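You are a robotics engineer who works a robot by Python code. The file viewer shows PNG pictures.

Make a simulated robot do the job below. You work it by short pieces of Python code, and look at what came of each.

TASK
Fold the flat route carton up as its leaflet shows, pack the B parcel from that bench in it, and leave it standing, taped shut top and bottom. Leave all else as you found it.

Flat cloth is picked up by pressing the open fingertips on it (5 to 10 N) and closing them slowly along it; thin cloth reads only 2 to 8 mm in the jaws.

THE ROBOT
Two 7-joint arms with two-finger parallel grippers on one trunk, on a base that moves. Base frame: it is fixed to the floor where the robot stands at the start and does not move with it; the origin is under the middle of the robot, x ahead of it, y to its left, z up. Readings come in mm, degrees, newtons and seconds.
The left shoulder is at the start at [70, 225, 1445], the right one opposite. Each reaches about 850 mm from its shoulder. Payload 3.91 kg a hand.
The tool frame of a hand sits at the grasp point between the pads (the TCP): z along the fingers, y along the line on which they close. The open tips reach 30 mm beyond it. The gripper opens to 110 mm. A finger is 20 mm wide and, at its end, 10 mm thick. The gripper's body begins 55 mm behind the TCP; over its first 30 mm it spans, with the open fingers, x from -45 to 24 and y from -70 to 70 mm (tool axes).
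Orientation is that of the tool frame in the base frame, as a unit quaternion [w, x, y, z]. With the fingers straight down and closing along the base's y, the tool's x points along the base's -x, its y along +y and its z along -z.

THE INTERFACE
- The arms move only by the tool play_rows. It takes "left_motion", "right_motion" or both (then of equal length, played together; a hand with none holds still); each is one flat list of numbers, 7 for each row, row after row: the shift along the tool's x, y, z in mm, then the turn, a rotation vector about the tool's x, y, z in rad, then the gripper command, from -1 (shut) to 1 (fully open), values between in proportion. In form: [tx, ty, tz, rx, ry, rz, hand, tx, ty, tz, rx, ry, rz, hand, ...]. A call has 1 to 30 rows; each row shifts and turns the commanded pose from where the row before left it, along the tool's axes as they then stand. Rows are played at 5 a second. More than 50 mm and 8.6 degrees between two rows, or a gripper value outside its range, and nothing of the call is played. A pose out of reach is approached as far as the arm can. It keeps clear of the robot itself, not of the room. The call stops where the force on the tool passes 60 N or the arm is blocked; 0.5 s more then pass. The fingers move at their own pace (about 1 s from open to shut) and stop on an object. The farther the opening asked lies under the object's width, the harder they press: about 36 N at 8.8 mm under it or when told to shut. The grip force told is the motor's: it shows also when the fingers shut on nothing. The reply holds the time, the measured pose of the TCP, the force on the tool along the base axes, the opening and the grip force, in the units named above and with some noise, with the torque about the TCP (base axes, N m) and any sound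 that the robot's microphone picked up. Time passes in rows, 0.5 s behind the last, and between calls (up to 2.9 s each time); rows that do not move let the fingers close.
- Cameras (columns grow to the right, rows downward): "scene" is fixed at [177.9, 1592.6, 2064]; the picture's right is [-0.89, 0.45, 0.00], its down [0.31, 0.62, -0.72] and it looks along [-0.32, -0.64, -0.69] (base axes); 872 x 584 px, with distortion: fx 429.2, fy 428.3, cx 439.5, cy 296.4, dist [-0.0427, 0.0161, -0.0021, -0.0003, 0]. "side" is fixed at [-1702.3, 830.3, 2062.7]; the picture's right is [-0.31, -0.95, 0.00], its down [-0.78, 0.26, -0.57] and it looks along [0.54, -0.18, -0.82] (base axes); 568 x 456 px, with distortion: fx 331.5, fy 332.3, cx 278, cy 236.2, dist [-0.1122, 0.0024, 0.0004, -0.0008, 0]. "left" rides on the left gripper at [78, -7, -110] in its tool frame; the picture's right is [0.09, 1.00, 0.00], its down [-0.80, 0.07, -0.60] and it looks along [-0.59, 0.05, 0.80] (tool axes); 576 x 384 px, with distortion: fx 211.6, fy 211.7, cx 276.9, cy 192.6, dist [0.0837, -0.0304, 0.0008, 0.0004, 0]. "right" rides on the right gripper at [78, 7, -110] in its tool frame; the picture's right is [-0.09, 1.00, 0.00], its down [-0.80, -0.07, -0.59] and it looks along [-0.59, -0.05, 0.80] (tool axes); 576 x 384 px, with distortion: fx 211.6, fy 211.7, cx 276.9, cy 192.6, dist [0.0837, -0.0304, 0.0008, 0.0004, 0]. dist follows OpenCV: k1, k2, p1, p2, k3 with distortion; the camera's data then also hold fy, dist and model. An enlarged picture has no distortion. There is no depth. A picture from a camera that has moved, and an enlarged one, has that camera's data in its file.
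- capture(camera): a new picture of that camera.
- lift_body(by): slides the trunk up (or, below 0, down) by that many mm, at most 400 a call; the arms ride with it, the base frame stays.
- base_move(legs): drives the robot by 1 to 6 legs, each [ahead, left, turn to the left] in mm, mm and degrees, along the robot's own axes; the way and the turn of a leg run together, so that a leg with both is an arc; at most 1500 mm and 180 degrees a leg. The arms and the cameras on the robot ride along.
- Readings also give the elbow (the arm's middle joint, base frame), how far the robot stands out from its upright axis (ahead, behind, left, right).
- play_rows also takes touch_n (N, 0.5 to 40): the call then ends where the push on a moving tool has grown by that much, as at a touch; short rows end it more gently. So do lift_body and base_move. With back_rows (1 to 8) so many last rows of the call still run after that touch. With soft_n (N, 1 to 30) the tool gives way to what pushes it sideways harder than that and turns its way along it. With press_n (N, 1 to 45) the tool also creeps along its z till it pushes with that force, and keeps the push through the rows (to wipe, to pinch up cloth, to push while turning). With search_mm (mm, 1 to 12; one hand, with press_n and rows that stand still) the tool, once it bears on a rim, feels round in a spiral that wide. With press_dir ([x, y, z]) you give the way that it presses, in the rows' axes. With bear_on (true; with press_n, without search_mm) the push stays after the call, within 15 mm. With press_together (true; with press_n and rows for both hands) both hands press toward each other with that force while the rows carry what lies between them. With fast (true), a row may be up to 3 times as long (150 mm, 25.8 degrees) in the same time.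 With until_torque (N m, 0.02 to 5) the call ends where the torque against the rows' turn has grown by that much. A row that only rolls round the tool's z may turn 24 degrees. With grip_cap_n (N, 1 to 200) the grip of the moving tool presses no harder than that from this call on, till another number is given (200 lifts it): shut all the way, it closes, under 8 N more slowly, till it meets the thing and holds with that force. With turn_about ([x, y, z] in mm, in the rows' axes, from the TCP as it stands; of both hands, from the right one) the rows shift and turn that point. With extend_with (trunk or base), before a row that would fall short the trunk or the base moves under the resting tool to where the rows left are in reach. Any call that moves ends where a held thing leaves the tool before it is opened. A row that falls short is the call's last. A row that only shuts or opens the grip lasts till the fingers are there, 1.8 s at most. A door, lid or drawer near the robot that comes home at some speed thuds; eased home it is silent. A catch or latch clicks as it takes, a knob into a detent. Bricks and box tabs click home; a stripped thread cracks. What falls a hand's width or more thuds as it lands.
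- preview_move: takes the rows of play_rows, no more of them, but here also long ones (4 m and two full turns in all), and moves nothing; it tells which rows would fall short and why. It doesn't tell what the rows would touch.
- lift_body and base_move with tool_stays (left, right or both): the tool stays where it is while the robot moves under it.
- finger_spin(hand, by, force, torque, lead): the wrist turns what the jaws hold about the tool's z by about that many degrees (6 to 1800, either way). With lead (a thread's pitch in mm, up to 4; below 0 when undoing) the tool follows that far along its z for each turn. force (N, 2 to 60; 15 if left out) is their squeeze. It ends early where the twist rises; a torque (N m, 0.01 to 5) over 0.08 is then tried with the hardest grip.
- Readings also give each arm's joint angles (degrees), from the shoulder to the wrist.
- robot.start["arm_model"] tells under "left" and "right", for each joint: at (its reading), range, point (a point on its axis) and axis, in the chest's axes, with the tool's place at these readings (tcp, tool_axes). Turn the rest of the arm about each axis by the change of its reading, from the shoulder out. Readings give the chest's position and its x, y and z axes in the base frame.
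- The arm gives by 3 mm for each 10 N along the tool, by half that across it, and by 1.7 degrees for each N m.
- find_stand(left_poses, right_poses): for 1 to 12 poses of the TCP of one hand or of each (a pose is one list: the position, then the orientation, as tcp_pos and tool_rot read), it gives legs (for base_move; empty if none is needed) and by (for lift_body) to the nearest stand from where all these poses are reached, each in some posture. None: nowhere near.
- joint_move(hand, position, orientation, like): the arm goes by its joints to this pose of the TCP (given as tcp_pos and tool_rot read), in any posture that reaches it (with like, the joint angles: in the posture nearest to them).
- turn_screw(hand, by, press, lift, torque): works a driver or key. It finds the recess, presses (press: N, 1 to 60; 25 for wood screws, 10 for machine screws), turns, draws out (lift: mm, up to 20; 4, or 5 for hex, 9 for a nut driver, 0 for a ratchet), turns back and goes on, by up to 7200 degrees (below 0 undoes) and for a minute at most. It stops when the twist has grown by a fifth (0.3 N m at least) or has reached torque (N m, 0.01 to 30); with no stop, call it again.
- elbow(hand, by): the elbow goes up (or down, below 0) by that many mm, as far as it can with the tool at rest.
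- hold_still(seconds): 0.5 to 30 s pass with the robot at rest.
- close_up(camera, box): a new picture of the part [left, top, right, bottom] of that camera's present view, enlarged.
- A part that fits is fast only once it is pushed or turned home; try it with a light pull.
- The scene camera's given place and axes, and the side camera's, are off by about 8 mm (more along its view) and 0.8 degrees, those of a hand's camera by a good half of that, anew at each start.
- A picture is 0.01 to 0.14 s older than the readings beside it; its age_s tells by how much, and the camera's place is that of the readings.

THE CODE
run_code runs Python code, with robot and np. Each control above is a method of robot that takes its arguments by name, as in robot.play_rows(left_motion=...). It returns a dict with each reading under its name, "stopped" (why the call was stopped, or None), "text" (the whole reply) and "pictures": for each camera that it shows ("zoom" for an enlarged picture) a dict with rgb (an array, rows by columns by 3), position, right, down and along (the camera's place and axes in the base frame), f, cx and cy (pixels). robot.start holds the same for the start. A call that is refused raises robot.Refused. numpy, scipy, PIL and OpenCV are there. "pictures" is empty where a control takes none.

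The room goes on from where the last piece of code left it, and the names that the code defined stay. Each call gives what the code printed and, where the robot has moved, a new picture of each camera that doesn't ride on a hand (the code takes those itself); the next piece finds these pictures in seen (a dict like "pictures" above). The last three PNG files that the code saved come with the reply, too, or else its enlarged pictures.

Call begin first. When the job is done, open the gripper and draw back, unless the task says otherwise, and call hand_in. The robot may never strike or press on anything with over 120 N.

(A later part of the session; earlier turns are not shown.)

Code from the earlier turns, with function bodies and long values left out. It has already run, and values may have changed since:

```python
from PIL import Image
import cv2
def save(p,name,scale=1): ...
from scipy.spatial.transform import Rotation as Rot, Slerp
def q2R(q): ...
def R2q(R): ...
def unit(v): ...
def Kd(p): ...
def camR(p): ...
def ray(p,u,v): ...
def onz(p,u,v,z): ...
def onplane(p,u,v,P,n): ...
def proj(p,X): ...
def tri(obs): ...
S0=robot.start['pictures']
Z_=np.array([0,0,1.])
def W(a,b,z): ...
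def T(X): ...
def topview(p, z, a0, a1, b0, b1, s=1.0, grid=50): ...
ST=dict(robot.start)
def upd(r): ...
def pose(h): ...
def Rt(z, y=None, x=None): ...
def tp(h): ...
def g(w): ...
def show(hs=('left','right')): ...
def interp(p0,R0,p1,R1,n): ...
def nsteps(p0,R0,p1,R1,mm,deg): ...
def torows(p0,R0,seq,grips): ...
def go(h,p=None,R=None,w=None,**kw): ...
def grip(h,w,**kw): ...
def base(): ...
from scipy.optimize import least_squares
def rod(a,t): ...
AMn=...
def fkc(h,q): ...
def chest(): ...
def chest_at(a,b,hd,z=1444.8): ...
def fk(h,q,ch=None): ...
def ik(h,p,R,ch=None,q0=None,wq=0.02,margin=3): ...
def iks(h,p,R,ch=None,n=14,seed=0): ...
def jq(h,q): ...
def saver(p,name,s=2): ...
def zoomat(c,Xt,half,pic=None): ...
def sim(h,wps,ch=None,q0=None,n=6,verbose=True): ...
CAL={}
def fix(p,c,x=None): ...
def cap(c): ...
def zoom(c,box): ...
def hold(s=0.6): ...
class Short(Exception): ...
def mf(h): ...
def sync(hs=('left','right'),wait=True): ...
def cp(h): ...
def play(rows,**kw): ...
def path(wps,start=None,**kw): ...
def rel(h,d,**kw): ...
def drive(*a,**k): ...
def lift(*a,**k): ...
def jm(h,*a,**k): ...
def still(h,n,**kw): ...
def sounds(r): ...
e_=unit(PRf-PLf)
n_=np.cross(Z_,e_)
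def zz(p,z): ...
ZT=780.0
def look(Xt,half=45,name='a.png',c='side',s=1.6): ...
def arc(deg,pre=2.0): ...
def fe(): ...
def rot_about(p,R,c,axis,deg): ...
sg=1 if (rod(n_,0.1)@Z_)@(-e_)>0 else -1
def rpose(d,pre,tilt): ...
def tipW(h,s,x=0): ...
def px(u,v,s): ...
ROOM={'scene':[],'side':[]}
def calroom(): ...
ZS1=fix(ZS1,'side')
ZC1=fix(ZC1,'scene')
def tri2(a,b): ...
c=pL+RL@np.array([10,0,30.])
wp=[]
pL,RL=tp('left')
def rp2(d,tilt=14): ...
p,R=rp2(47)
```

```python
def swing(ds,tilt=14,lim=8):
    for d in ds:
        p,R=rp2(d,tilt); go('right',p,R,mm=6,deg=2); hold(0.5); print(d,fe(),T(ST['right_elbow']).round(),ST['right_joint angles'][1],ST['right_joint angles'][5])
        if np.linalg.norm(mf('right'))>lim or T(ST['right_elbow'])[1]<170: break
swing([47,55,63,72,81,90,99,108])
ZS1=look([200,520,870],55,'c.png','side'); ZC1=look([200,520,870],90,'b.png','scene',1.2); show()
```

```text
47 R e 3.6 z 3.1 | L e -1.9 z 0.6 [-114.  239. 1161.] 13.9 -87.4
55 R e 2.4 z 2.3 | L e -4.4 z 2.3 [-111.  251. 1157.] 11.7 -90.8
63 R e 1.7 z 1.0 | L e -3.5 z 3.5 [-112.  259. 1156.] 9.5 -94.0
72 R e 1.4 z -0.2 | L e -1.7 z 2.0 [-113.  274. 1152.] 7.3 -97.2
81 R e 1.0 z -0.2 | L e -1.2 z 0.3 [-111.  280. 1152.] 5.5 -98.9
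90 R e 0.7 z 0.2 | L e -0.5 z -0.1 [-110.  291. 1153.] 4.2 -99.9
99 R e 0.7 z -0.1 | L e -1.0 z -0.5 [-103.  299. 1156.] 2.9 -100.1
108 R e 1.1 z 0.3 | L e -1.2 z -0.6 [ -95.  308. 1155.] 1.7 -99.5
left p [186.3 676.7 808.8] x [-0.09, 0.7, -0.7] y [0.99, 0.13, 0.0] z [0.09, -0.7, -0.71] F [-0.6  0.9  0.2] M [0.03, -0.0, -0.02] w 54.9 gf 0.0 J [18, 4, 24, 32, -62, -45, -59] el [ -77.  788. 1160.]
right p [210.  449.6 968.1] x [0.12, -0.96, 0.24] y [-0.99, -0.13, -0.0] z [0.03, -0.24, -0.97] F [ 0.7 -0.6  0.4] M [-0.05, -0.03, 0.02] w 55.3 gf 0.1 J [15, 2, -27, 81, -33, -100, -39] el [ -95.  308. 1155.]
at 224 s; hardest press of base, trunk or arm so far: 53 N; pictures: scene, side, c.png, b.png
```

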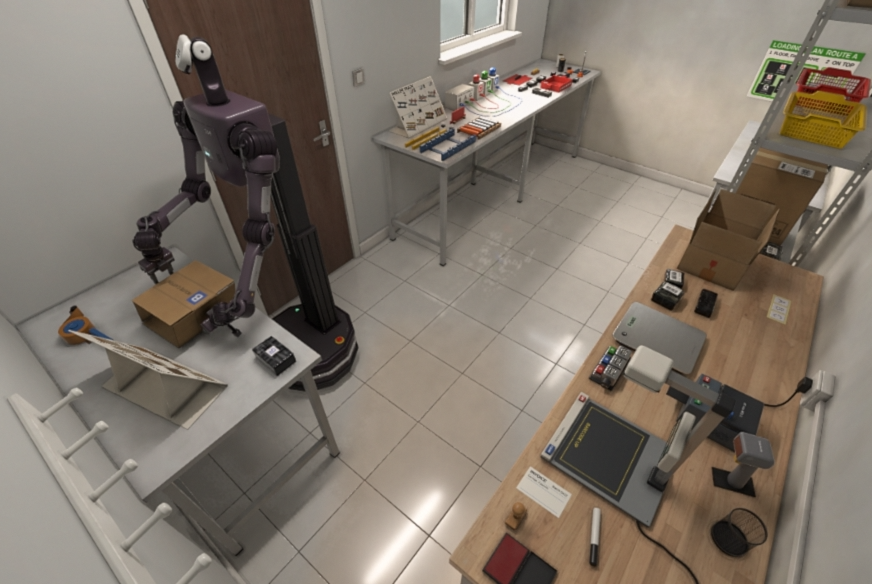

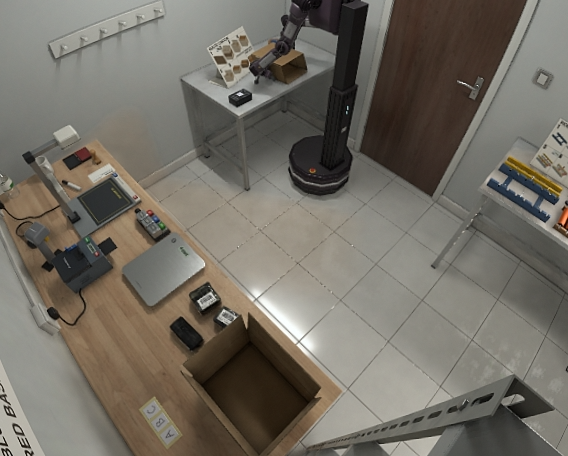

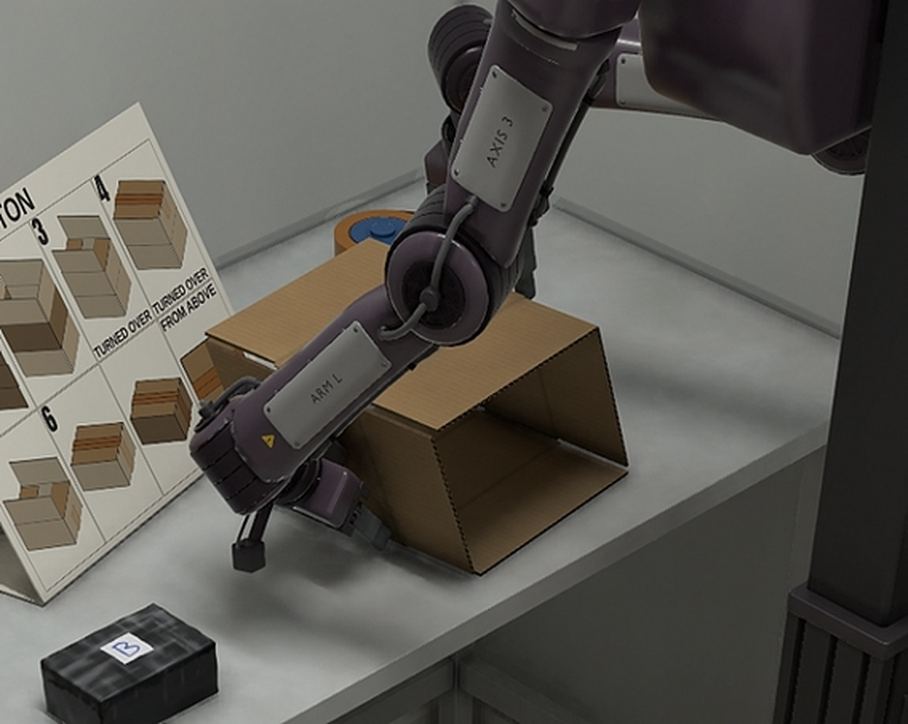

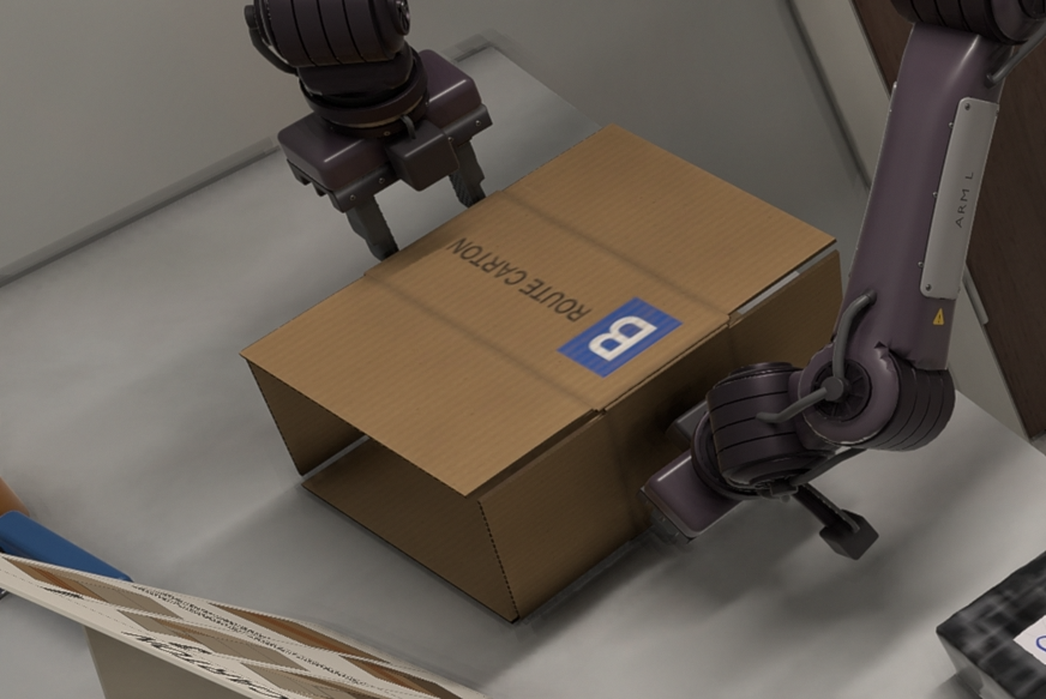

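```python
swing([114,120],lim=5)
def look(Xt,half=45,name='a.png',c='side',s=1.6):
    z=zoomat(c,Xt,half,fix(S0[c],c)); save(z,name,s); return z
ZS1=look([200,520,870],55,'a.png','side'); ZC1=look([200,520,870],90,'b.png','scene',1.2); show()
```

```text
114 R e 2.7 z 1.7 | L e -3.0 z -1.2 [ -91.  310. 1156.] 0.9 -98.5
120 R e 8.0 z 6.1 | L e -7.0 z -4.3 [ -84.  317. 1163.] 0.1 -97.5
left p [183.6 679.3 808.5] x [-0.09, 0.69, -0.71] y [0.99, 0.13, 0.0] z [0.1, -0.71, -0.7] F [-0.3  6.7 -5. ] M [-0.56, -0.02, 0.04] w 54.9 gf 0.1 J [19, 5, 25, 30, -62, -44, -60] el [ -79.  791. 1167.]
right p [203.9 483.6 952.7] x [0.12, -0.96, 0.25] y [-0.99, -0.12, 0.0] z [0.03, -0.25, -0.97] F [-0.6 -8.1  6.1] M [-0.23, -0.0, 0.0] w 55.3 gf 0.1 J [18, 0, -33, 76, -31, -98, -35] el [ -84.  317. 1163.]
at 227 s; hardest press of base, trunk or arm so far: 53 N; pictures: scene, side, a.png, b.png
```

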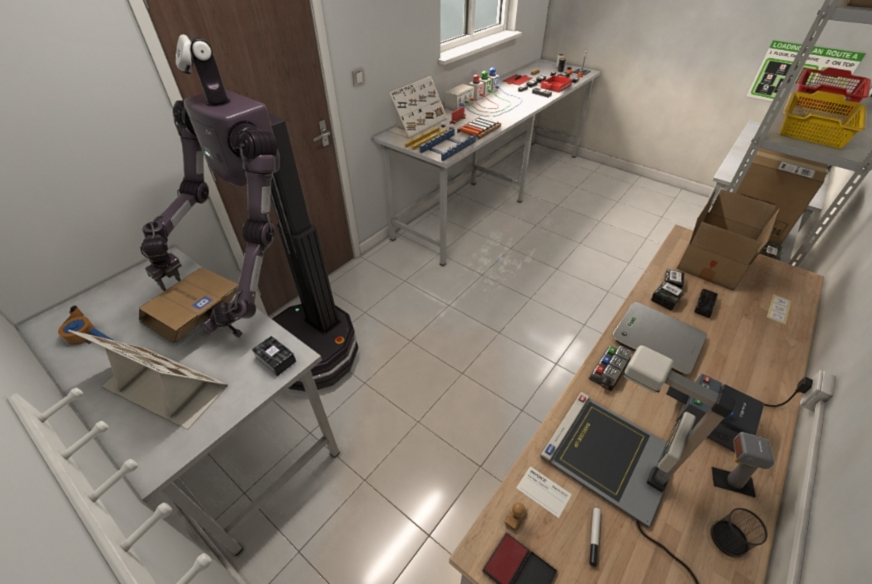

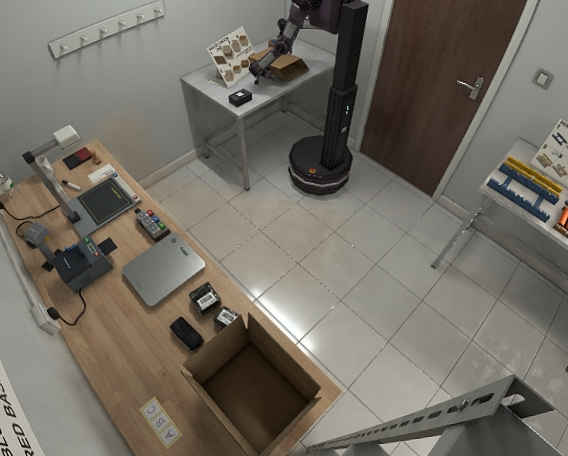

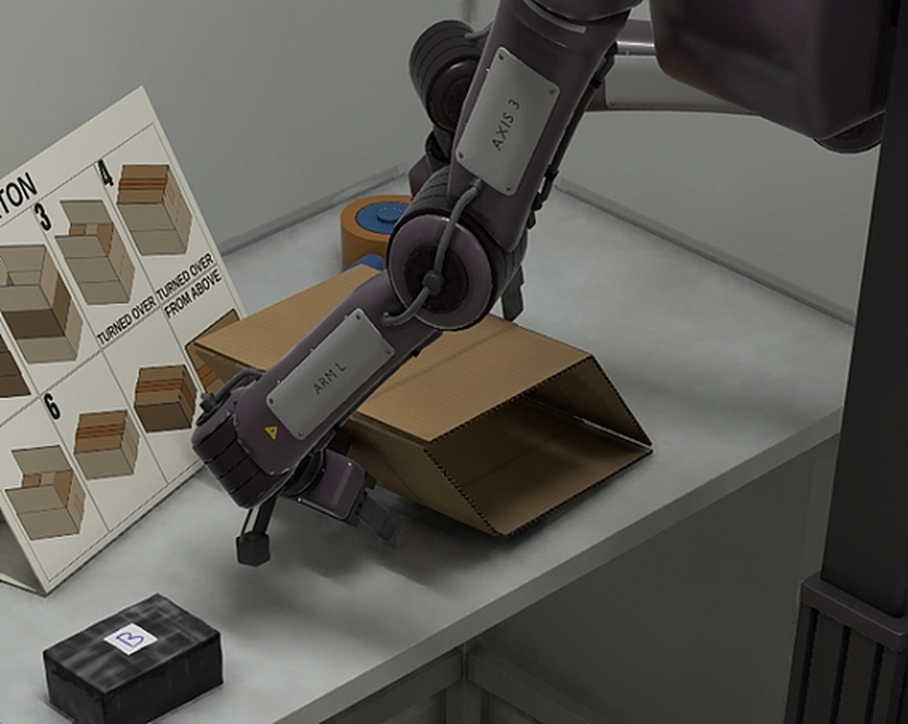

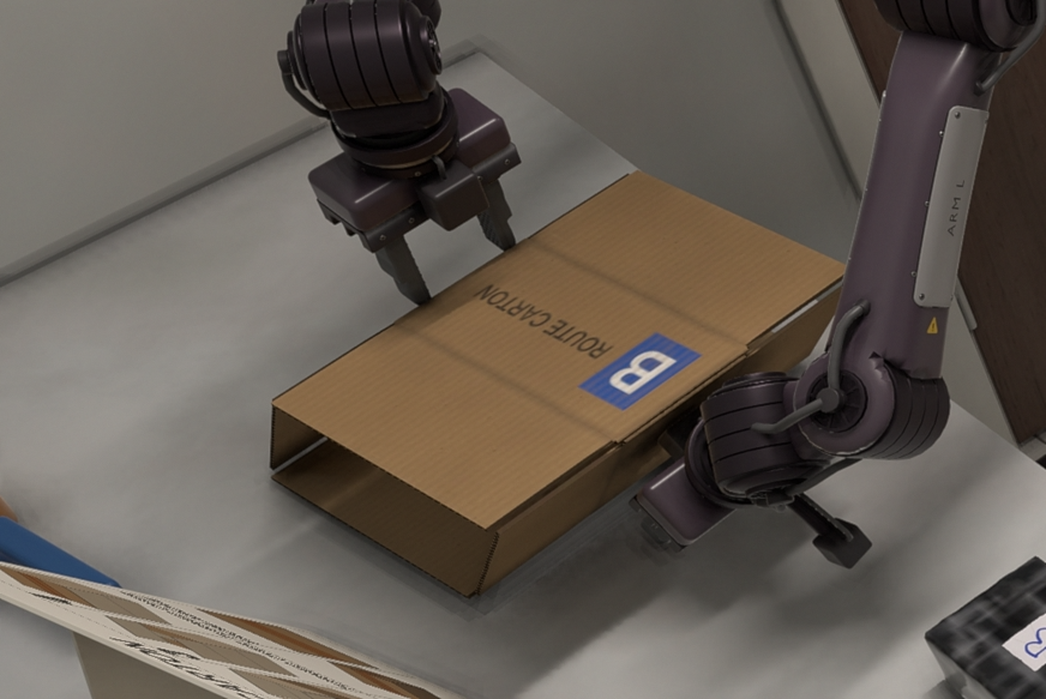

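```python
swing([116,112,107,101,94,86,76],lim=15)
hold(1)
ZS1=look([200,520,870],55,'a.png','side'); ZC1=look([200,520,870],90,'b.png','scene',1.2); show()
```

```text
116 R e -0.1 z 1.3 | L e -0.6 z -1.1 [ -90.  313. 1160.] 0.5 -98.1
112 R e -0.7 z 2.1 | L e 0.1 z -0.4 [ -89.  311. 1157.] 1.0 -98.7
107 R e -0.8 z 2.4 | L e -0.2 z 0.1 [ -96.  306. 1153.] 1.7 -99.6
101 R e -1.1 z 3.2 | L e 0.0 z -0.1 [-100.  300. 1154.] 2.4 -100.1
94 R e -0.6 z 2.1 | L e -0.1 z -0.3 [-106.  296. 1155.] 3.4 -100.3
86 R e -2.1 z 3.5 | L e 0.2 z -0.1 [-111.  287. 1154.] 4.6 -99.7
76 R e -0.7 z 1.6 | L e 0.4 z -0.1 [-114.  277. 1153.] 6.5 -98.0
left p [185.  675.4 809.9] x [-0.09, 0.7, -0.71] y [0.99, 0.13, 0.0] z [0.09, -0.7, -0.71] F [ 0.1 -0.  -0.4] M [0.01, 0.0, 0.01] w 54.9 gf 0.0 J [18, 4, 24, 31, -62, -45, -59] el [ -79.  784. 1162.]
right p [222.  356.3 970.5] x [0.12, -0.96, 0.24] y [-0.99, -0.13, 0.0] z [0.03, -0.24, -0.97] F [-0.4  0.5  2.1] M [-0.01, 0.04, 0.0] w 55.3 gf 0.1 J [11, 6, -14, 86, -38, -98, -47] el [-114.  277. 1153.]
at 240 s; hardest press of base, trunk or arm so far: 53 N; pictures: scene, side, a.png, b.png
```

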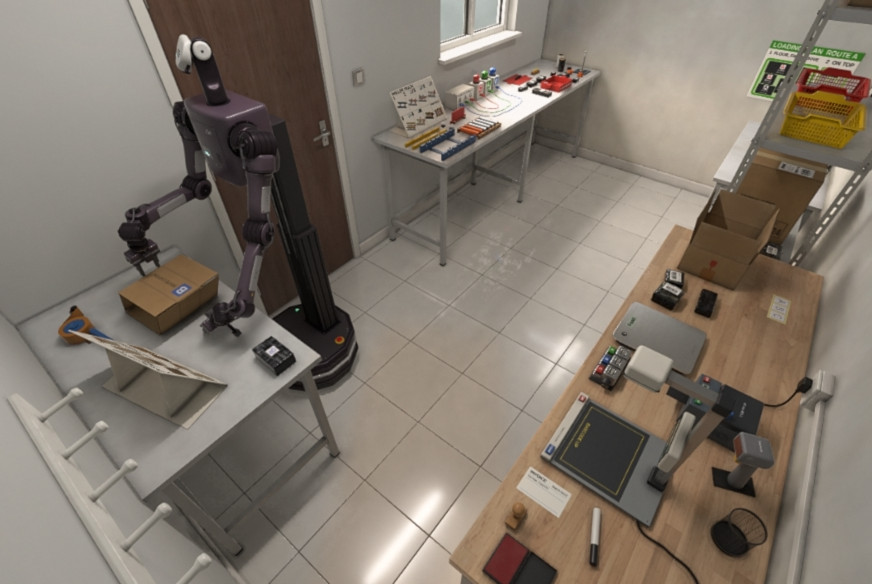

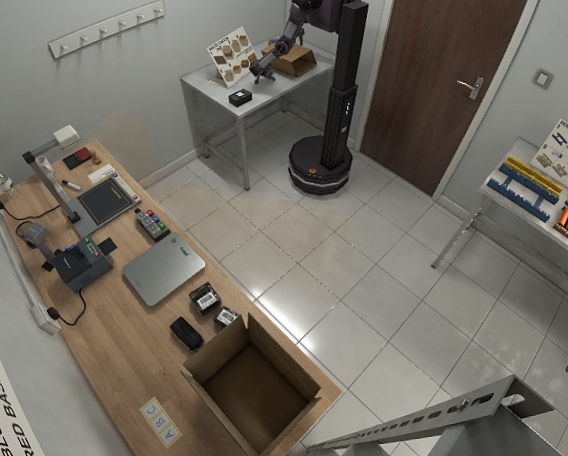

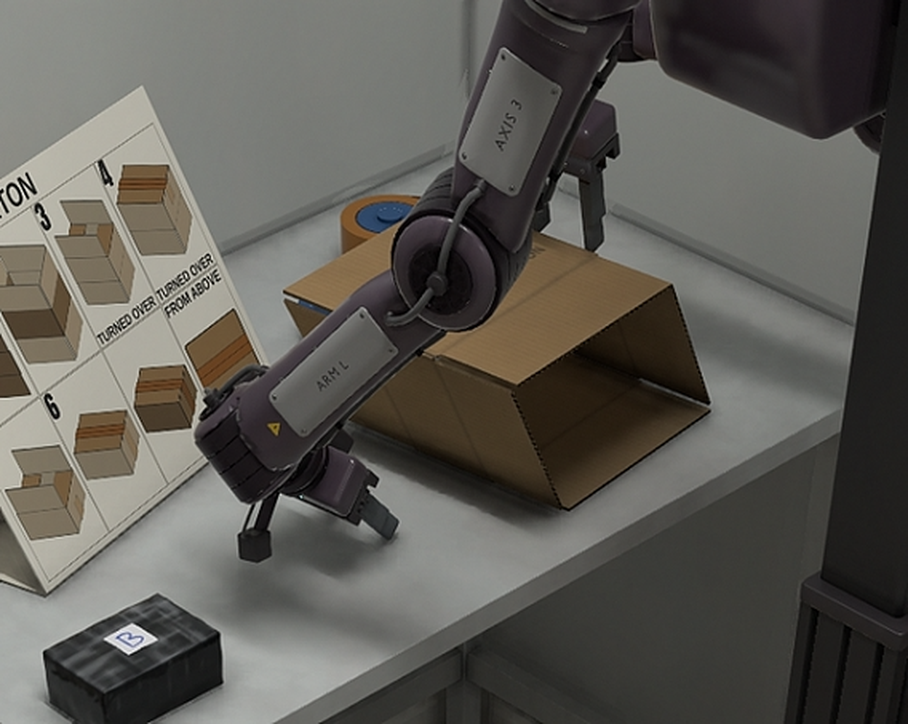

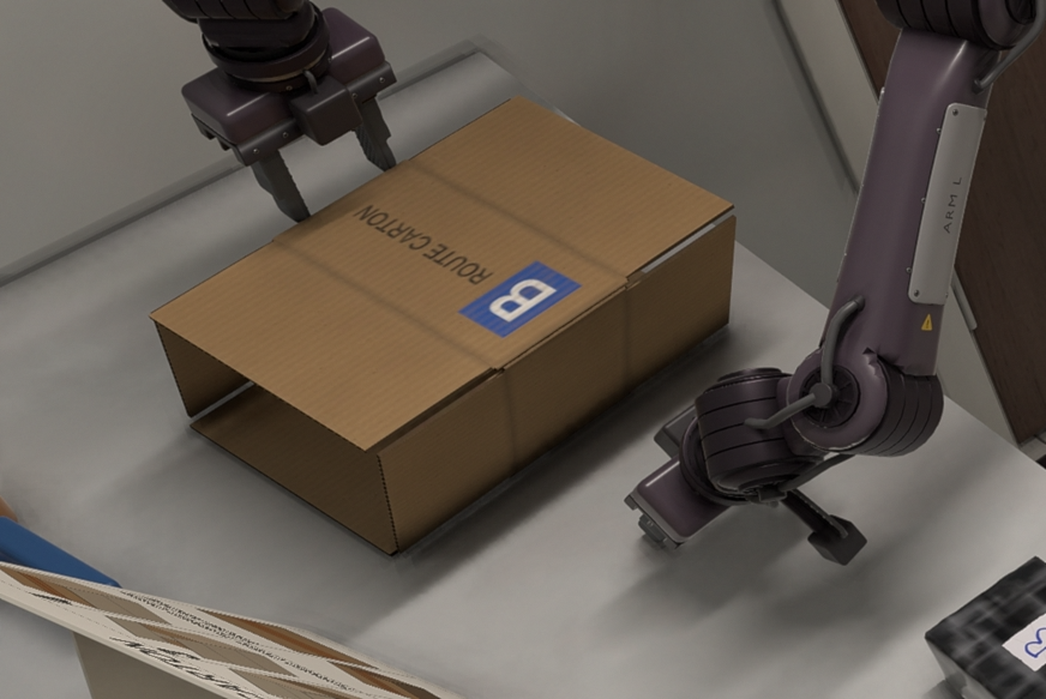

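```python
rel('right',[0,0,22]+e_*8,mm=6); rel('left',[0,20,70],mm=20); hold(1)
ZS1=look([200,450,870],55,'a.png','side'); ZC1=look([200,450,870],90,'b.png','scene',1.2); show()
```

```text
left p [183.7 696.9 878.8] x [-0.09, 0.7, -0.7] y [0.99, 0.13, 0.0] z [0.09, -0.7, -0.71] F [-0.9  0.3  0.3] M [0.01, -0.02, 0.0] w 54.9 gf 0.1 J [13, 3, 28, 52, -81, -52, -38] el [-108.  781. 1154.]
right p [221.7 348.8 991.1] x [0.12, -0.96, 0.24] y [-0.99, -0.13, 0.0] z [0.03, -0.24, -0.97] F [-0.2 -0.1 -0.4] M [0.03, -0.04, -0.01] w 55.3 gf 0.1 J [10, 5, -11, 89, -39, -102, -49] el [-116.  287. 1151.]
at 244 s; hardest press of base, trunk or arm so far: 53 N; pictures: scene, side, a.png, b.png
```

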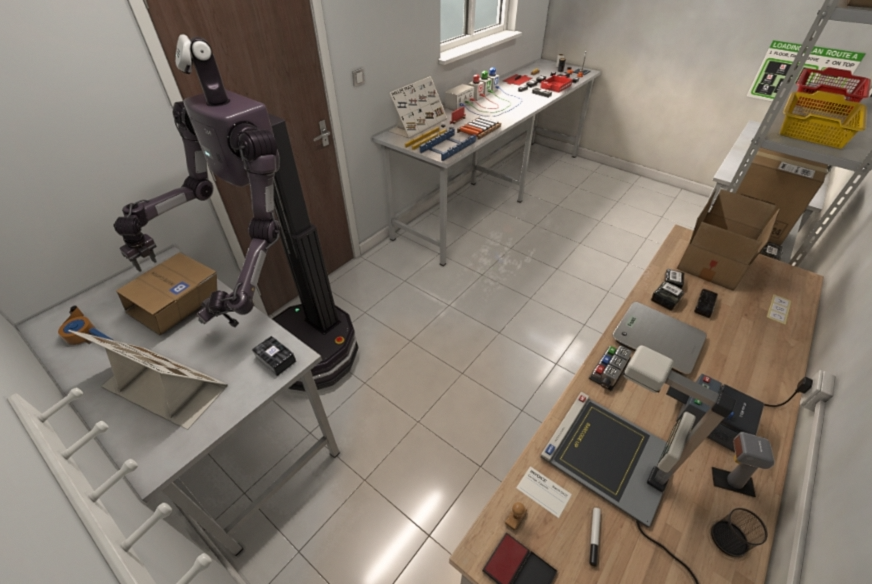

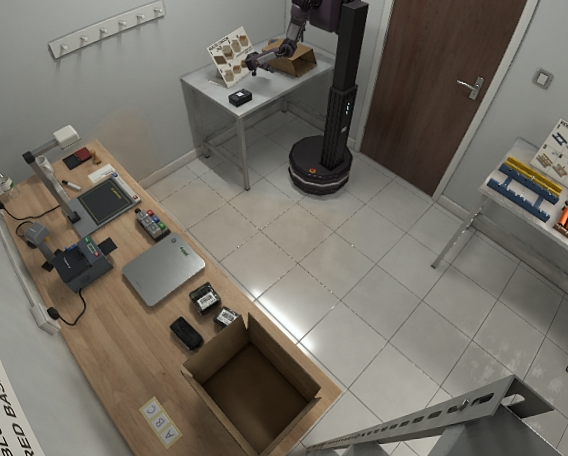

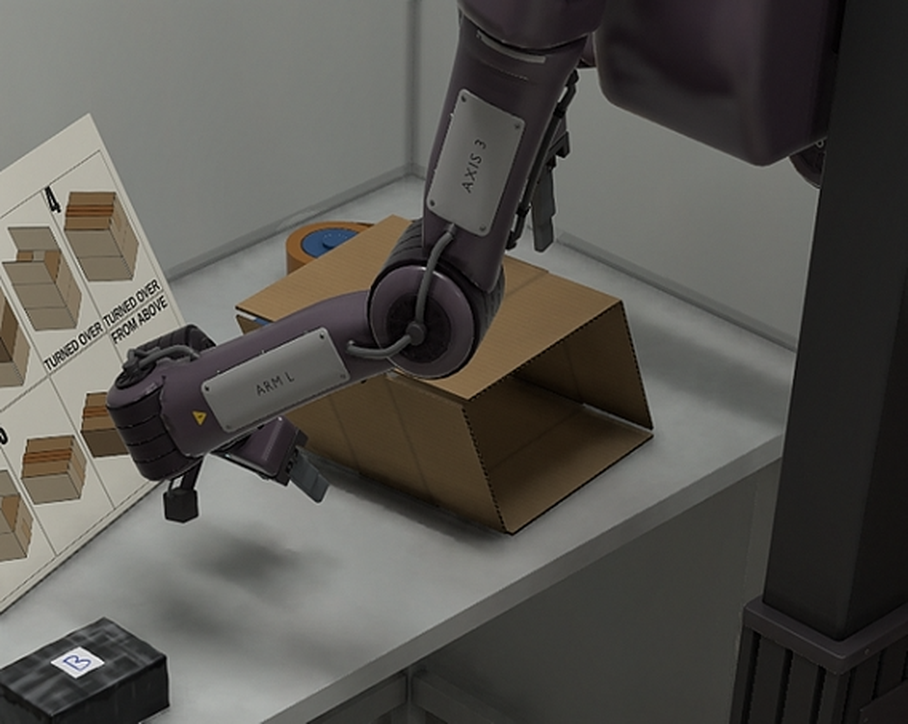

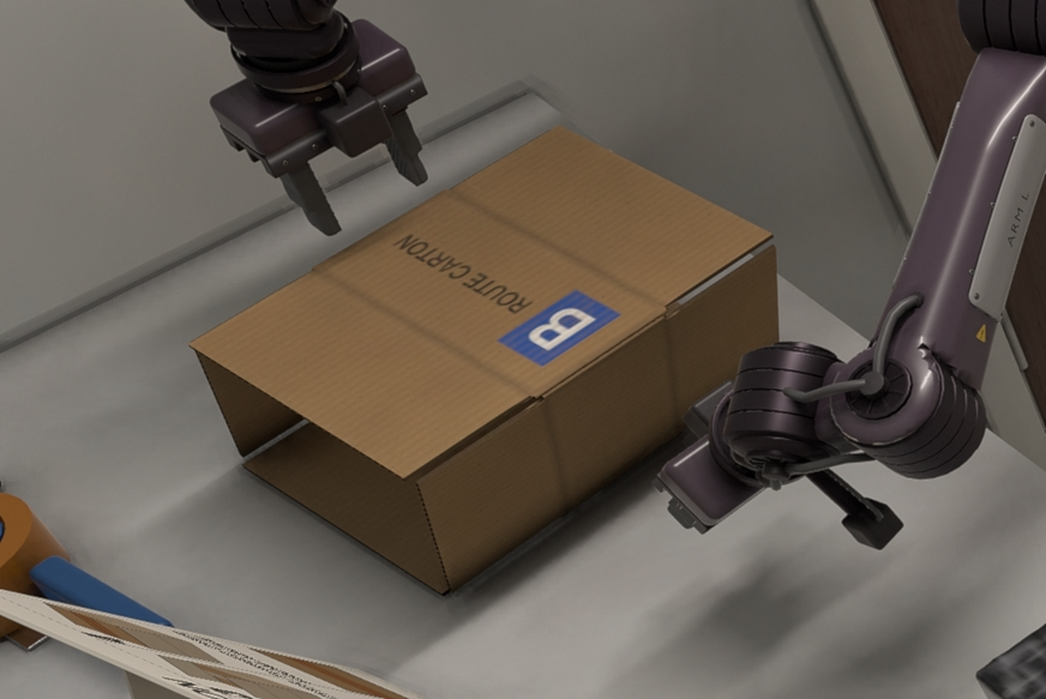

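```python
rel('left',[0,30,30]); drive(-560,500,0)
FW=Rt([0.94,0,-0.34],y=[0,1,0])
for h,p in (('left',[-30,640,930.]),('right',[-30,330,930.])):
    q,e=ik(h,np.array(p),FW,q0=[5,5,0,90,0,-20,0]); print(h,q,e); jq(h,q)
lift(-60); show()
pl=cap('left'); pr=cap('right'); save(pl,'a.png',2); save(pr,'b.png',2)
```

```text
base [-562.7  502.9    0.4]
left [-11.5  -6.5  -9.4  78.7  10.    2.7  -4.7] 0.004476663549630447
right [-12.6  -3.1  -5.9  80.8   6.4   2.   -2. ] 0.0038391368638708316
chest z 1383.4
left p [-30.5 639.3 870.1] x [-0.34, -0.0, -0.94] y [0.0, 1.0, -0.0] z [0.94, -0.0, -0.34] F [ 0.9 -0.1 -0.1] M [-0.0, 0.02, 0.06] w 54.9 gf 0.1 J [-12, -6, -10, 79, 10, 3, -4] el [-533.  695. 1088.]
right p [-29.7 330.8 870.5] x [-0.34, 0.0, -0.94] y [0.0, 1.0, 0.0] z [0.94, 0.0, -0.34] F [ 0.8 -0.5  0.5] M [-0.0, 0.02, 0.02] w 55.3 gf 0.1 J [-13, -3, -6, 81, 7, 2, -2] el [-535.  296. 1086.]
at 257 s; hardest press of base, trunk or arm so far: 53 N; pictures: scene, side, a.png, b.png
```

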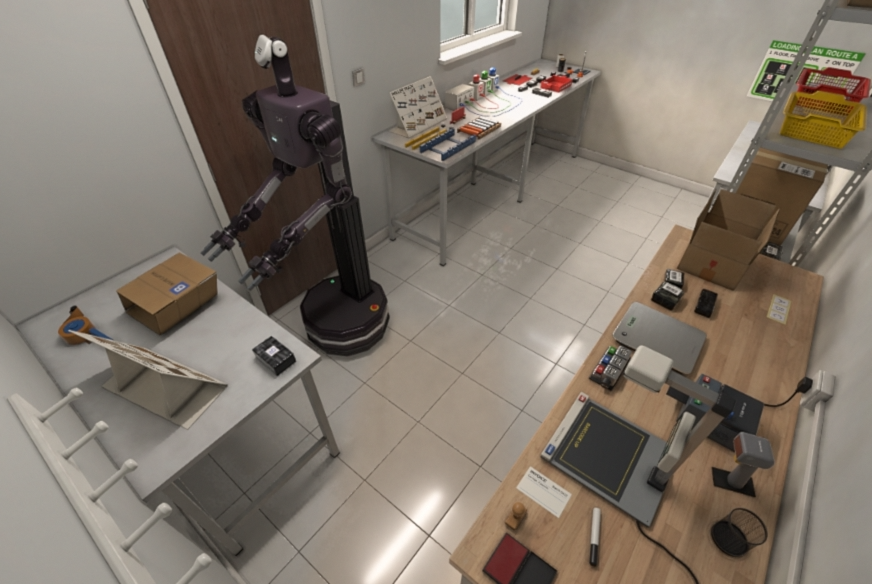

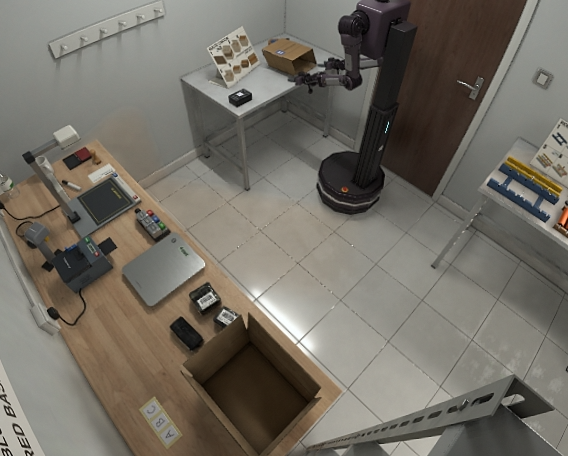

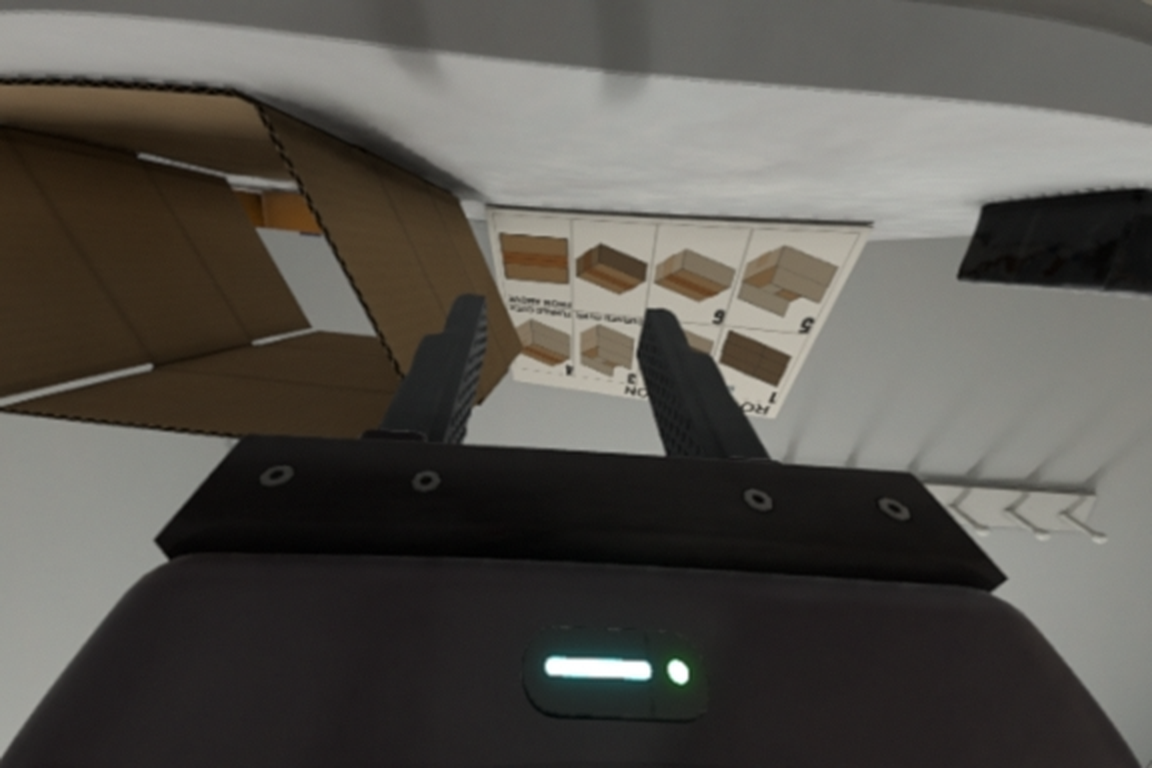

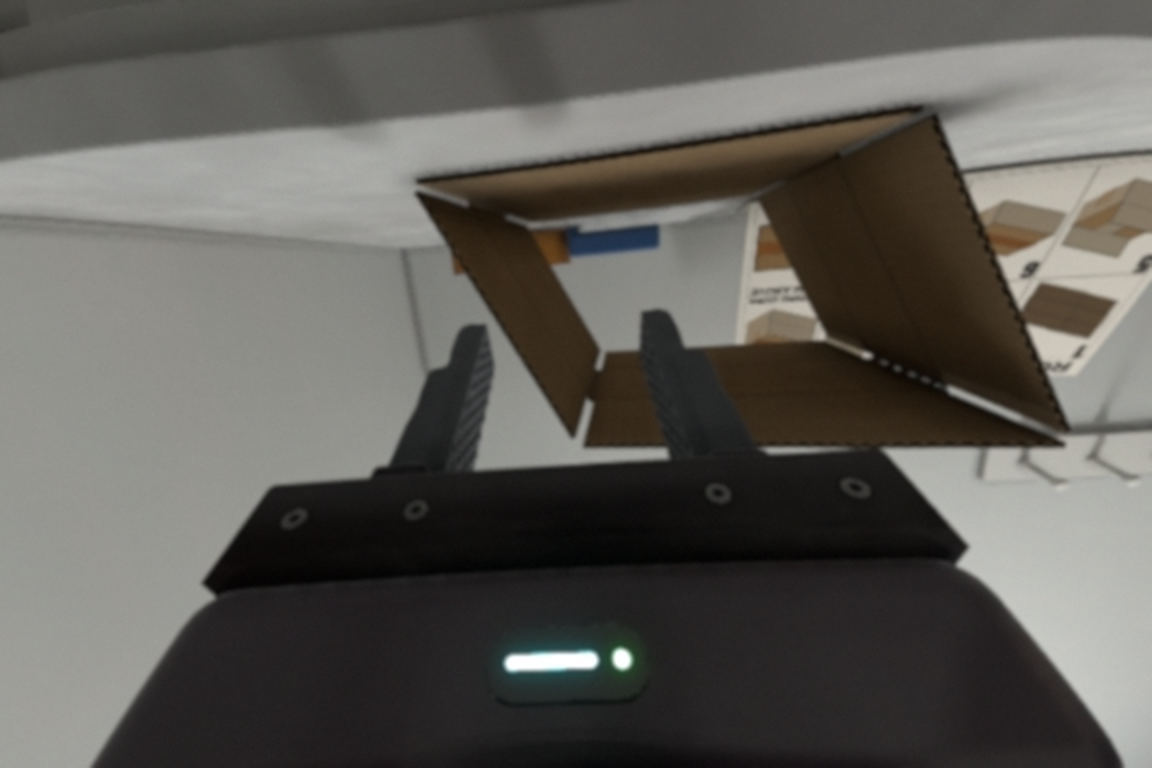

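```python
def lying(P):
    a0,b0,yaw,th,L,S,FL,FS,sl=P
    e=np.array([np.sin(np.radians(yaw)),-np.cos(np.radians(yaw)),0]); n=np.cross(Z_,e)
    u=e*np.cos(np.radians(th))+Z_*np.sin(np.radians(th)); B0=np.array([a0,b0,ZT+1.5])
    d={}
    for nm,s in (('n',-1),('f',1)):
        d['bl'+nm]=B0+e*sl+n*s*FL; d['br'+nm]=B0+e*(L-sl)+n*s*FL
        d['tl'+nm]=B0+u*S+e*sl+n*s*FL; d['tr'+nm]=B0+u*S+e*(L-sl)+n*s*FL
        d['lb'+nm]=B0+u*sl+n*s*FS; d['lt'+nm]=B0+u*(S-sl)+n*s*FS
        d['rb'+nm]=B0+e*L+u*sl+n*s*FS; d['rt'+nm]=B0+e*L+u*(S-sl)+n*s*FS
    return d,e,n,u,B0
ob=[]
for k,uv in dict(brn=(415,181),bln=(921,108),rbn=(417,193),rtn=(574,437),trn=(584,445),tln=(1064,444),lbn=(937,114),ltn=(1070,431)).items(): ob.append((pr,None,k,px(*uv,2),1.0))
for k,uv in dict(bln=(245,93),lbn=(258,102)).items(): ob.append((pl,None,k,px(*uv,2),1.0))
for k,uv in dict(trn=(622,301),tln=(468,400),ltn=(462,405),lbn=(503,531),bln=(511,533),brn=(653,436),rbn=(653,429),tlf=(236,308),trf=(394,216)).items(): ob.append((ZS1,'side',k,px(*uv,1.6),1.0))
for k,uv in dict(trn=(559,128),tln=(773,238),trf=(189,346),tlf=(406,479),ltf=(417,485),lbf=(449,591),ltn=(776,245),blf=(446,594),brf=(243,466),rbf=(243,456)).items(): ob.append((ZC1,'scene',k,px(*uv,1.2),1.0))
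def f(x):
    d=lying(x[:9])[0]; C={'scene':x[9:15],'side':x[15:21]}; r=[]
    for p,c,k,uv,w in ob:
        pp=fix(p,c,C[c]) if c else p; X=W(*d[k]); r+=list((proj(pp,X)[0]-uv)/pp['f']*np.linalg.norm(X-pp['position'])*w)
    for c in C:
        for z,X,uv in ROOM[c]: r+=list((proj(fix(z,c,C[c]),X)[0]-np.array(uv))/z['f']*1900/4)
        r+=list(C[c][:3]/np.array([8,8,14]))+list(C[c][3:]/0.8)
    r.append((x[4]+x[5]-428)/2)
    return np.array(r)
s=least_squares(f,np.r_[200,540,7,113,253,175,142,138,4,CAL['scene'],CAL['side']])
print(np.round(s.x,2).tolist()); print(s.fun)
CAL['scene']=s.x[9:15]; CAL['side']=s.x[15:21]; PC=s.x[:9]
d,e_,n_,u_,B0=lying(PC)
for k in d: print(k,d[k])
```

```text
[207.0, 516.75, 7.68, 117.22, 253.76, 183.34, 139.66, 137.3, 4.78, 6.5, -2.08, -0.13, -0.06, -0.41, -0.49, 2.13, -0.52, -8.31, 0.04, 0.08, -0.06]
[ 0.8 -2.9  1.4 -3.5 -1.1 -4.5 -0.4 -1.5  0.1 -1.9  0.5 -2.2 -0.4 -0.9 -1.3  0.5 -3.5  0.6  1.6  4.1 -2.1 -0.6 -1.7 -0.2  0.5 -0.2  2.9  1.2  0.6  1.3 -0.3
 -0.4 -0.3  1.   0.4 -1.2  0.  -0.2 -0.1 -0.3 -0.1 -0.4  1.7 -0.9  1.   0.7 -0.6 -1.1  1.3  1.4 -1.1  0.1 -1.6  0.7  0.5 -0.9 -1.2  1.6  0.3 -2.  -0.7 -1.6
  1.7 -0.5  0.8 -0.3 -0.  -0.1 -0.5 -0.6  0.5 -1.3  0.2 -1.2 -0.  -1.1  0.3 -0.1 -0.6  0.   0.1 -0.1  4.5]
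bln [ 69.2 493.4 781.5]
brn [101.8 251.4 781.5]
tln [ 58.  576.5 944.5]
trn [ 90.6 334.4 944.5]
lbn [ 70.6 500.6 785.7]
ltn [ 60.  579.3 940.3]
rbn [104.5 249.1 785.7]
rtn [ 93.9 327.9 940.3]
blf [346.1 530.7 781.5]
brf [378.7 288.7 781.5]
tlf [334.9 613.8 944.5]
trf [367.5 371.8 944.5]
lbf [342.8 537.3 785.7]
ltf [332.2 616.  940.3]
rbf [376.7 285.8 785.7]
rtf [366.  364.5 940.3]
at 257 s; hardest press of base, trunk or arm so far: 53 N; pictures: none, as the robot has not moved
```

```python
LL=PC[4]; HU=125.; HN=-PC[7]+35
RG=Rt(n_,x=-u_)
GL=B0+u_*HU+n_*HN; GRp=GL+e_*LL
print(GL,GRp)
def frame(yaw,pitch):
    e=np.array([np.sin(np.radians(yaw)),-np.cos(np.radians(yaw)),0]); n0=np.cross(Z_,e)
    n=n0*np.cos(np.radians(pitch))-Z_*np.sin(np.radians(pitch)); m=np.cross(e,n)
    return e,n,m
def two(mid,yaw,pitch,th,L=None,split=0.0):
    # split: share of the shear taken by turning the long walls instead of the hands
    L=L or LL; e,n,m=frame(yaw,pitch); dl=np.radians((th-90)*split); t=np.radians(th)-dl
    e2=e*np.cos(-dl)+m*np.sin(-dl); u=e*np.cos(t)+m*np.sin(t); R=Rt(n,x=-u); mid=np.array(mid,float)
    return {'left':(mid-e2*L/2,R),'right':(mid+e2*L/2,R)}
mid0=(GL+GRp)/2; print(mid0, two(mid0,PC[2],0,PC[3])['left'][0])
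WP=[two(mid0-n_*70,PC[2],0,PC[3]),two(mid0,PC[2],0,PC[3]),two(mid0+[-10,0,50],PC[2],0,90),two([120,470,1030],8,30,90),two([170,480,1075],8,62,90),two([215,490,1050],8,90,90),two([215,490,1025],8,90,90),two([215,490,1025],8,90,60,split=0.5)]
ch=chest_at(-420,480,5)
for h in ('left','right'): sim(h,[w[h] for w in WP],ch=ch,q0=[-12,0,0,70,0,20,0])
```

```text
[ 98.  559.7 892.7] [131.9 308.3 892.7]
[114.9 434.  892.7] [ 98.  559.7 892.7]
left [ 28.6 550.4 892.7] q [-9, -20, -5, 48, 7, 51, 12] err 0.0 el [-383.  605. 1164.] wr [-160.  525.  893.]
left [ 98.  559.7 892.7] q [6, -20, 0, 33, 8, 51, 14] err 0.0 el [-310.  613. 1167.] wr [-90. 534. 893.]
left [ 88.  559.7 942.7] q [-6, -17, -14, 57, 19, 38, -7] err 0.0 el [-372.  618. 1159.] wr [-100.  534.  943.]
left [ 102.3  595.6 1030. ] q [-15, -19, -17, 97, 25, -20, -22] err 0.0 el [-412.  601. 1168.] wr [ -61.  573. 1125.]
left [ 152.3  605.6 1075. ] q [19, -17, -20, 83, 67, -67, -43] err 0.0 el [-252.  625. 1182.] wr [  64.  593. 1243.]
left [ 197.3  615.6 1050. ] q [49, -17, -11, 37, 57, -87, -34] err 0.0 el [-132.  640. 1274.] wr [ 197.  616. 1240.]
left [ 197.3  615.6 1025. ] q [49, -18, -6, 34, 52, -81, -31] err 0.0 el [-134.  637. 1273.] wr [ 197.  616. 1215.]
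left [ 165.4  606.8 1025. ] q [39, -15, -17, 48, 57, -90, -46] err 0.0 el [-164.  646. 1235.] wr [ 165.  607. 1215.]
right [ 62.5 298.9 892.7] q [-13, 5, -8, 61, 8, 42, -19] err 0.0 el [-375.  236. 1149.] wr [-126.  274.  893.]
right [131.9 308.3 892.7] q [0, 3, -8, 49, 7, 41, -19] err 0.0 el [-310.  249. 1146.] wr [-56. 283. 893.]
right [121.9 308.3 942.7] q [-10, 1, -1, 69, -2, 31, 0] err 0.0 el [-362.  254. 1147.] wr [-66. 283. 943.]
right [ 137.7  344.4 1030. ] q [-14, -2, -4, 103, 2, -29, -3] err 0.0 el [-381.  270. 1149.] wr [ -25.  321. 1125.]
right [ 187.7  354.4 1075. ] q [13, -1, -7, 94, 8, -79, -4] err 0.0 el [-245.  279. 1157.] wr [  99.  342. 1243.]
right [ 232.7  364.4 1050. ] q [41, -4, -5, 54, 7, -95, -3] err 0.0 el [-122.  302. 1231.] wr [ 233.  364. 1240.]
right [ 232.7  364.4 1025. ] q [41, -4, -5, 50, 6, -91, -3] err 0.0 el [-122.  303. 1232.] wr [ 233.  364. 1215.]
right [ 264.6  373.2 1025. ] q [52, -6, -3, 30, 12, -83, 7] err 0.0 el [ -84.  317. 1280.] wr [ 265.  373. 1215.]
at 257 s; hardest press of base, trunk or arm so far: 53 N; pictures: none, as the robot has not moved
```

```python
def ik(h,p,R,ch=None,q0=None,wq=0.02,margin=3,soft=0.25):
    m=AMn[h]; ch=ch or chest()
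    q0=np.array(ST[h+'_joint angles'] if q0 is None else q0,float)
    lo=m['rng'][:,0]+margin; hi=m['rng'][:,1]-margin
    def f(q):
        pp,RR,_=fk(h,q,ch)
        return np.r_[pp-p, 300*Rot.from_matrix(R.T@RR).as_rotvec(), wq*(q-q0), soft*min(0,q[1]-3), soft*max(0,abs(q[4])-72), soft*0.3*max(0,abs(q[5])-96)]
    s=least_squares(f,np.clip(q0,lo+.01,hi-.01),bounds=(lo,hi),max_nfev=80)
    return s.x,float(np.linalg.norm(s.fun[:6]))
drive(-560,400,4)
lift(-20)
ch=chest_at(-490,400,4,1360); QS={}
for h in ('left','right'): QS[h]=sim(h,[w[h] for w in WP[:3]],ch=ch,q0=[-12,3,0,70,0,20,0])
ch=chest_at(-400,450,5)
for h in ('left','right'): sim(h,[w[h] for w in WP[3:]],ch=ch,q0=QS[h])
w=two(mid0-n_*140,PC[2],0,PC[3])
for h in w:
    q,e=ik(h,*w[h],q0=[-12,4,0,70,0,20,0]); print(q,e); jq(h,q)
show()
```

```text
base [-557.2  398.7    3.6]
chest z 1363.6
left [ 28.6 550.4 892.7] q [-6, 1, -31, 70, 37, 22, 41] err 0.0 el [-448.  625. 1060.] wr [-160.  525.  893.]
left [ 98.  559.7 892.7] q [10, 2, -39, 55, 44, 16, 53] err 0.0 el [-369.  634. 1067.] wr [-90. 534. 893.]
left [ 88.  559.7 942.7] q [9, 11, -48, 71, 50, 3, 26] err 0.0 el [-380.  679. 1069.] wr [-100.  534.  943.]
right [ 62.5 298.9 892.7] q [-8, 3, -19, 73, 17, 24, -20] err 0.0 el [-425.  171. 1061.] wr [-126.  274.  893.]
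right [131.9 308.3 892.7] q [6, 3, -23, 59, 21, 23, -13] err 0.0 el [-351.  179. 1064.] wr [-56. 283. 893.]
right [121.9 308.3 942.7] q [-1, 3, -19, 75, 16, 15, 7] err 0.0 el [-387.  174. 1060.] wr [-66. 283. 943.]
left [ 102.3  595.6 1030. ] q [-1, 18, -47, 100, 44, -36, 13] err 0.0 el [-346.  761. 1155.] wr [ -61.  573. 1125.]
left [ 152.3  605.6 1075. ] q [14, 5, -28, 96, 26, -81, 5] err 0.0 el [-262.  704. 1158.] wr [  64.  593. 1243.]
left [ 197.3  615.6 1050. ] q [35, -7, -12, 62, 10, -98, 7] err 0.1 el [-159.  657. 1213.] wr [ 197.  616. 1240.]
left [ 197.3  615.6 1025. ] q [35, -6, -8, 58, -11, -94, 24] err 0.1 el [-159.  662. 1213.] wr [ 197.  616. 1215.]
left [ 165.4  606.8 1025. ] q [29, -7, -6, 67, -25, -97, 21] err 0.1 el [-185.  658. 1194.] wr [ 165.  607. 1215.]
right [ 137.7  344.4 1030. ] q [-14, 7, -17, 104, 14, -30, 3] err 0.0 el [-360.  196. 1151.] wr [ -25.  321. 1125.]
right [ 187.7  354.4 1075. ] q [11, 2, -13, 97, 6, -80, 5] err 0.0 el [-233.  236. 1155.] wr [  99.  342. 1243.]
right [ 232.7  364.4 1050. ] q [37, -5, -6, 59, -6, -96, 10] err 0.1 el [-117.  279. 1219.] wr [ 233.  364. 1240.]
right [ 232.7  364.4 1025. ] q [40, -3, -3, 51, -32, -91, 34] err 0.0 el [-105.  269. 1228.] wr [ 233.  364. 1215.]
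right [ 264.6  373.2 1025. ] q [57, -1, -12, 23, -46, -76, 65] err 0.0 el [ -48.  264. 1301.] wr [ 265.  373. 1215.]
[ -4.6   1.4 -33.5  68.3  40.6  21.4  42.9] 0.025782128891350262
[ -8.1   2.9 -17.2  73.2  15.   24.5 -20.5] 0.0038695136173845326
left p [-40.4 540.9 892.8] x [0.06, -0.45, -0.89] y [-0.12, 0.88, -0.46] z [0.99, 0.13, -0.0] F [0.3 0.4 0.9] M [-0.02, 0.03, 0.0] w 54.9 gf 0.0 J [-6, 0, -31, 70, 38, 22, 40] el [-520.  619. 1063.]
right p [ -7.4 289.3 891.5] x [0.06, -0.45, -0.89] y [-0.12, 0.88, -0.46] z [0.99, 0.14, -0.0] F [-1.1 -0.7 -0.7] M [-0.0, -0.03, 0.04] w 55.3 gf 0.1 J [-9, 2, -16, 74, 14, 24, -22] el [-498.  169. 1065.]
at 265 s; hardest press of base, trunk or arm so far: 53 N; pictures: scene, side
```

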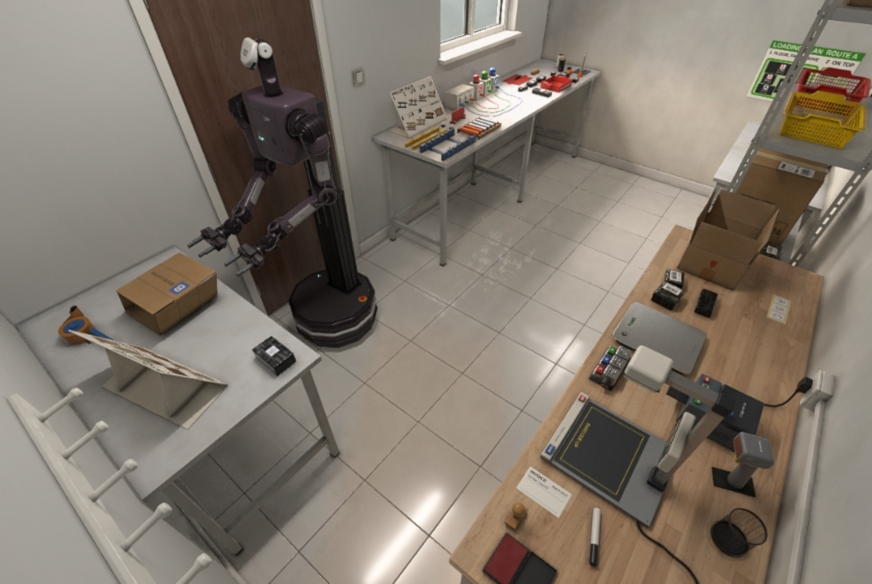

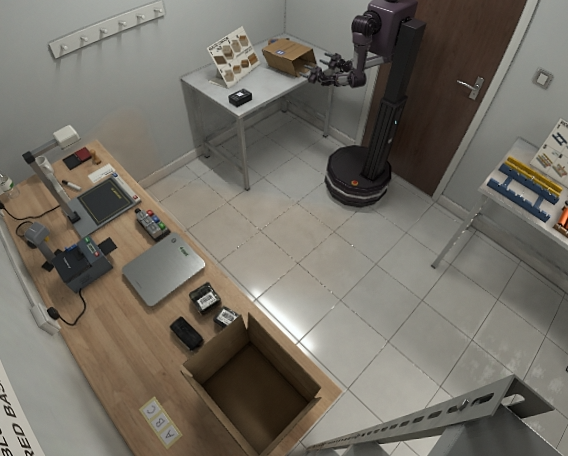

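```python
a0,b0,h0=base(); drive(a0+55,b0+7,h0)
path([two(mid0-n_*68,PC[2],0,PC[3])],mm=15); hold(.5); show()
pl=cap('left'); pr=cap('right')
def overlay(p,segs,name,s=2,col=(0,255,0),gain=1.3):
    im=cv2.resize(np.asarray(p['rgb']).astype(np.uint8),None,fx=s,fy=s,interpolation=cv2.INTER_CUBIC)
    im=np.clip(im*float(gain),0,255).astype(np.uint8)
    for A,B in segs:
        X=np.array([W(*(np.array(A)+(np.array(B)-np.array(A))*t)) for t in np.linspace(0,1,12)])
        Xc=(X-p['position'])@camR(p); ok=(Xc[:,2]>5)&(np.hypot(Xc[:,0],Xc[:,1])<1.7*Xc[:,2])
        uv=(proj(p,X)+.5)*s-.5
        for i in range(11):
            if ok[i] and ok[i+1]: cv2.line(im,tuple(np.round(uv[i]).astype(int).tolist()),tuple(np.round(uv[i+1]).astype(int).tolist()),col,1)
    Image.fromarray(im).save(name)
segs=[(d['lbn'],d['ltn']),(d['rbn'],d['rtn']),(d['bln'],d['brn']),(d['tln'],d['trn'])]
overlay(pl,segs,'a.png',1.5); overlay(pr,segs,'b.png',1.5)
```

```text
base [-503.   407.8    4. ]
left p [ 29.4 552.8 893.2] x [0.06, -0.45, -0.89] y [-0.12, 0.88, -0.46] z [0.99, 0.14, -0.0] F [ 0.6 -0.1 -0.7] M [0.0, -0.01, -0.05] w 54.9 gf 0.0 J [-4, 0, -30, 68, 37, 22, 41] el [-449.  625. 1062.]
right p [ 62.5 297.  892.2] x [0.06, -0.45, -0.89] y [-0.12, 0.88, -0.46] z [0.99, 0.14, -0.0] F [-0.1  0.4  0. ] M [-0.0, 0.01, -0.04] w 55.3 gf 0.1 J [-6, 2, -16, 72, 13, 24, -21] el [-431.  183. 1061.]
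at 269 s; hardest press of base, trunk or arm so far: 53 N; pictures: scene, side, a.png, b.png
```

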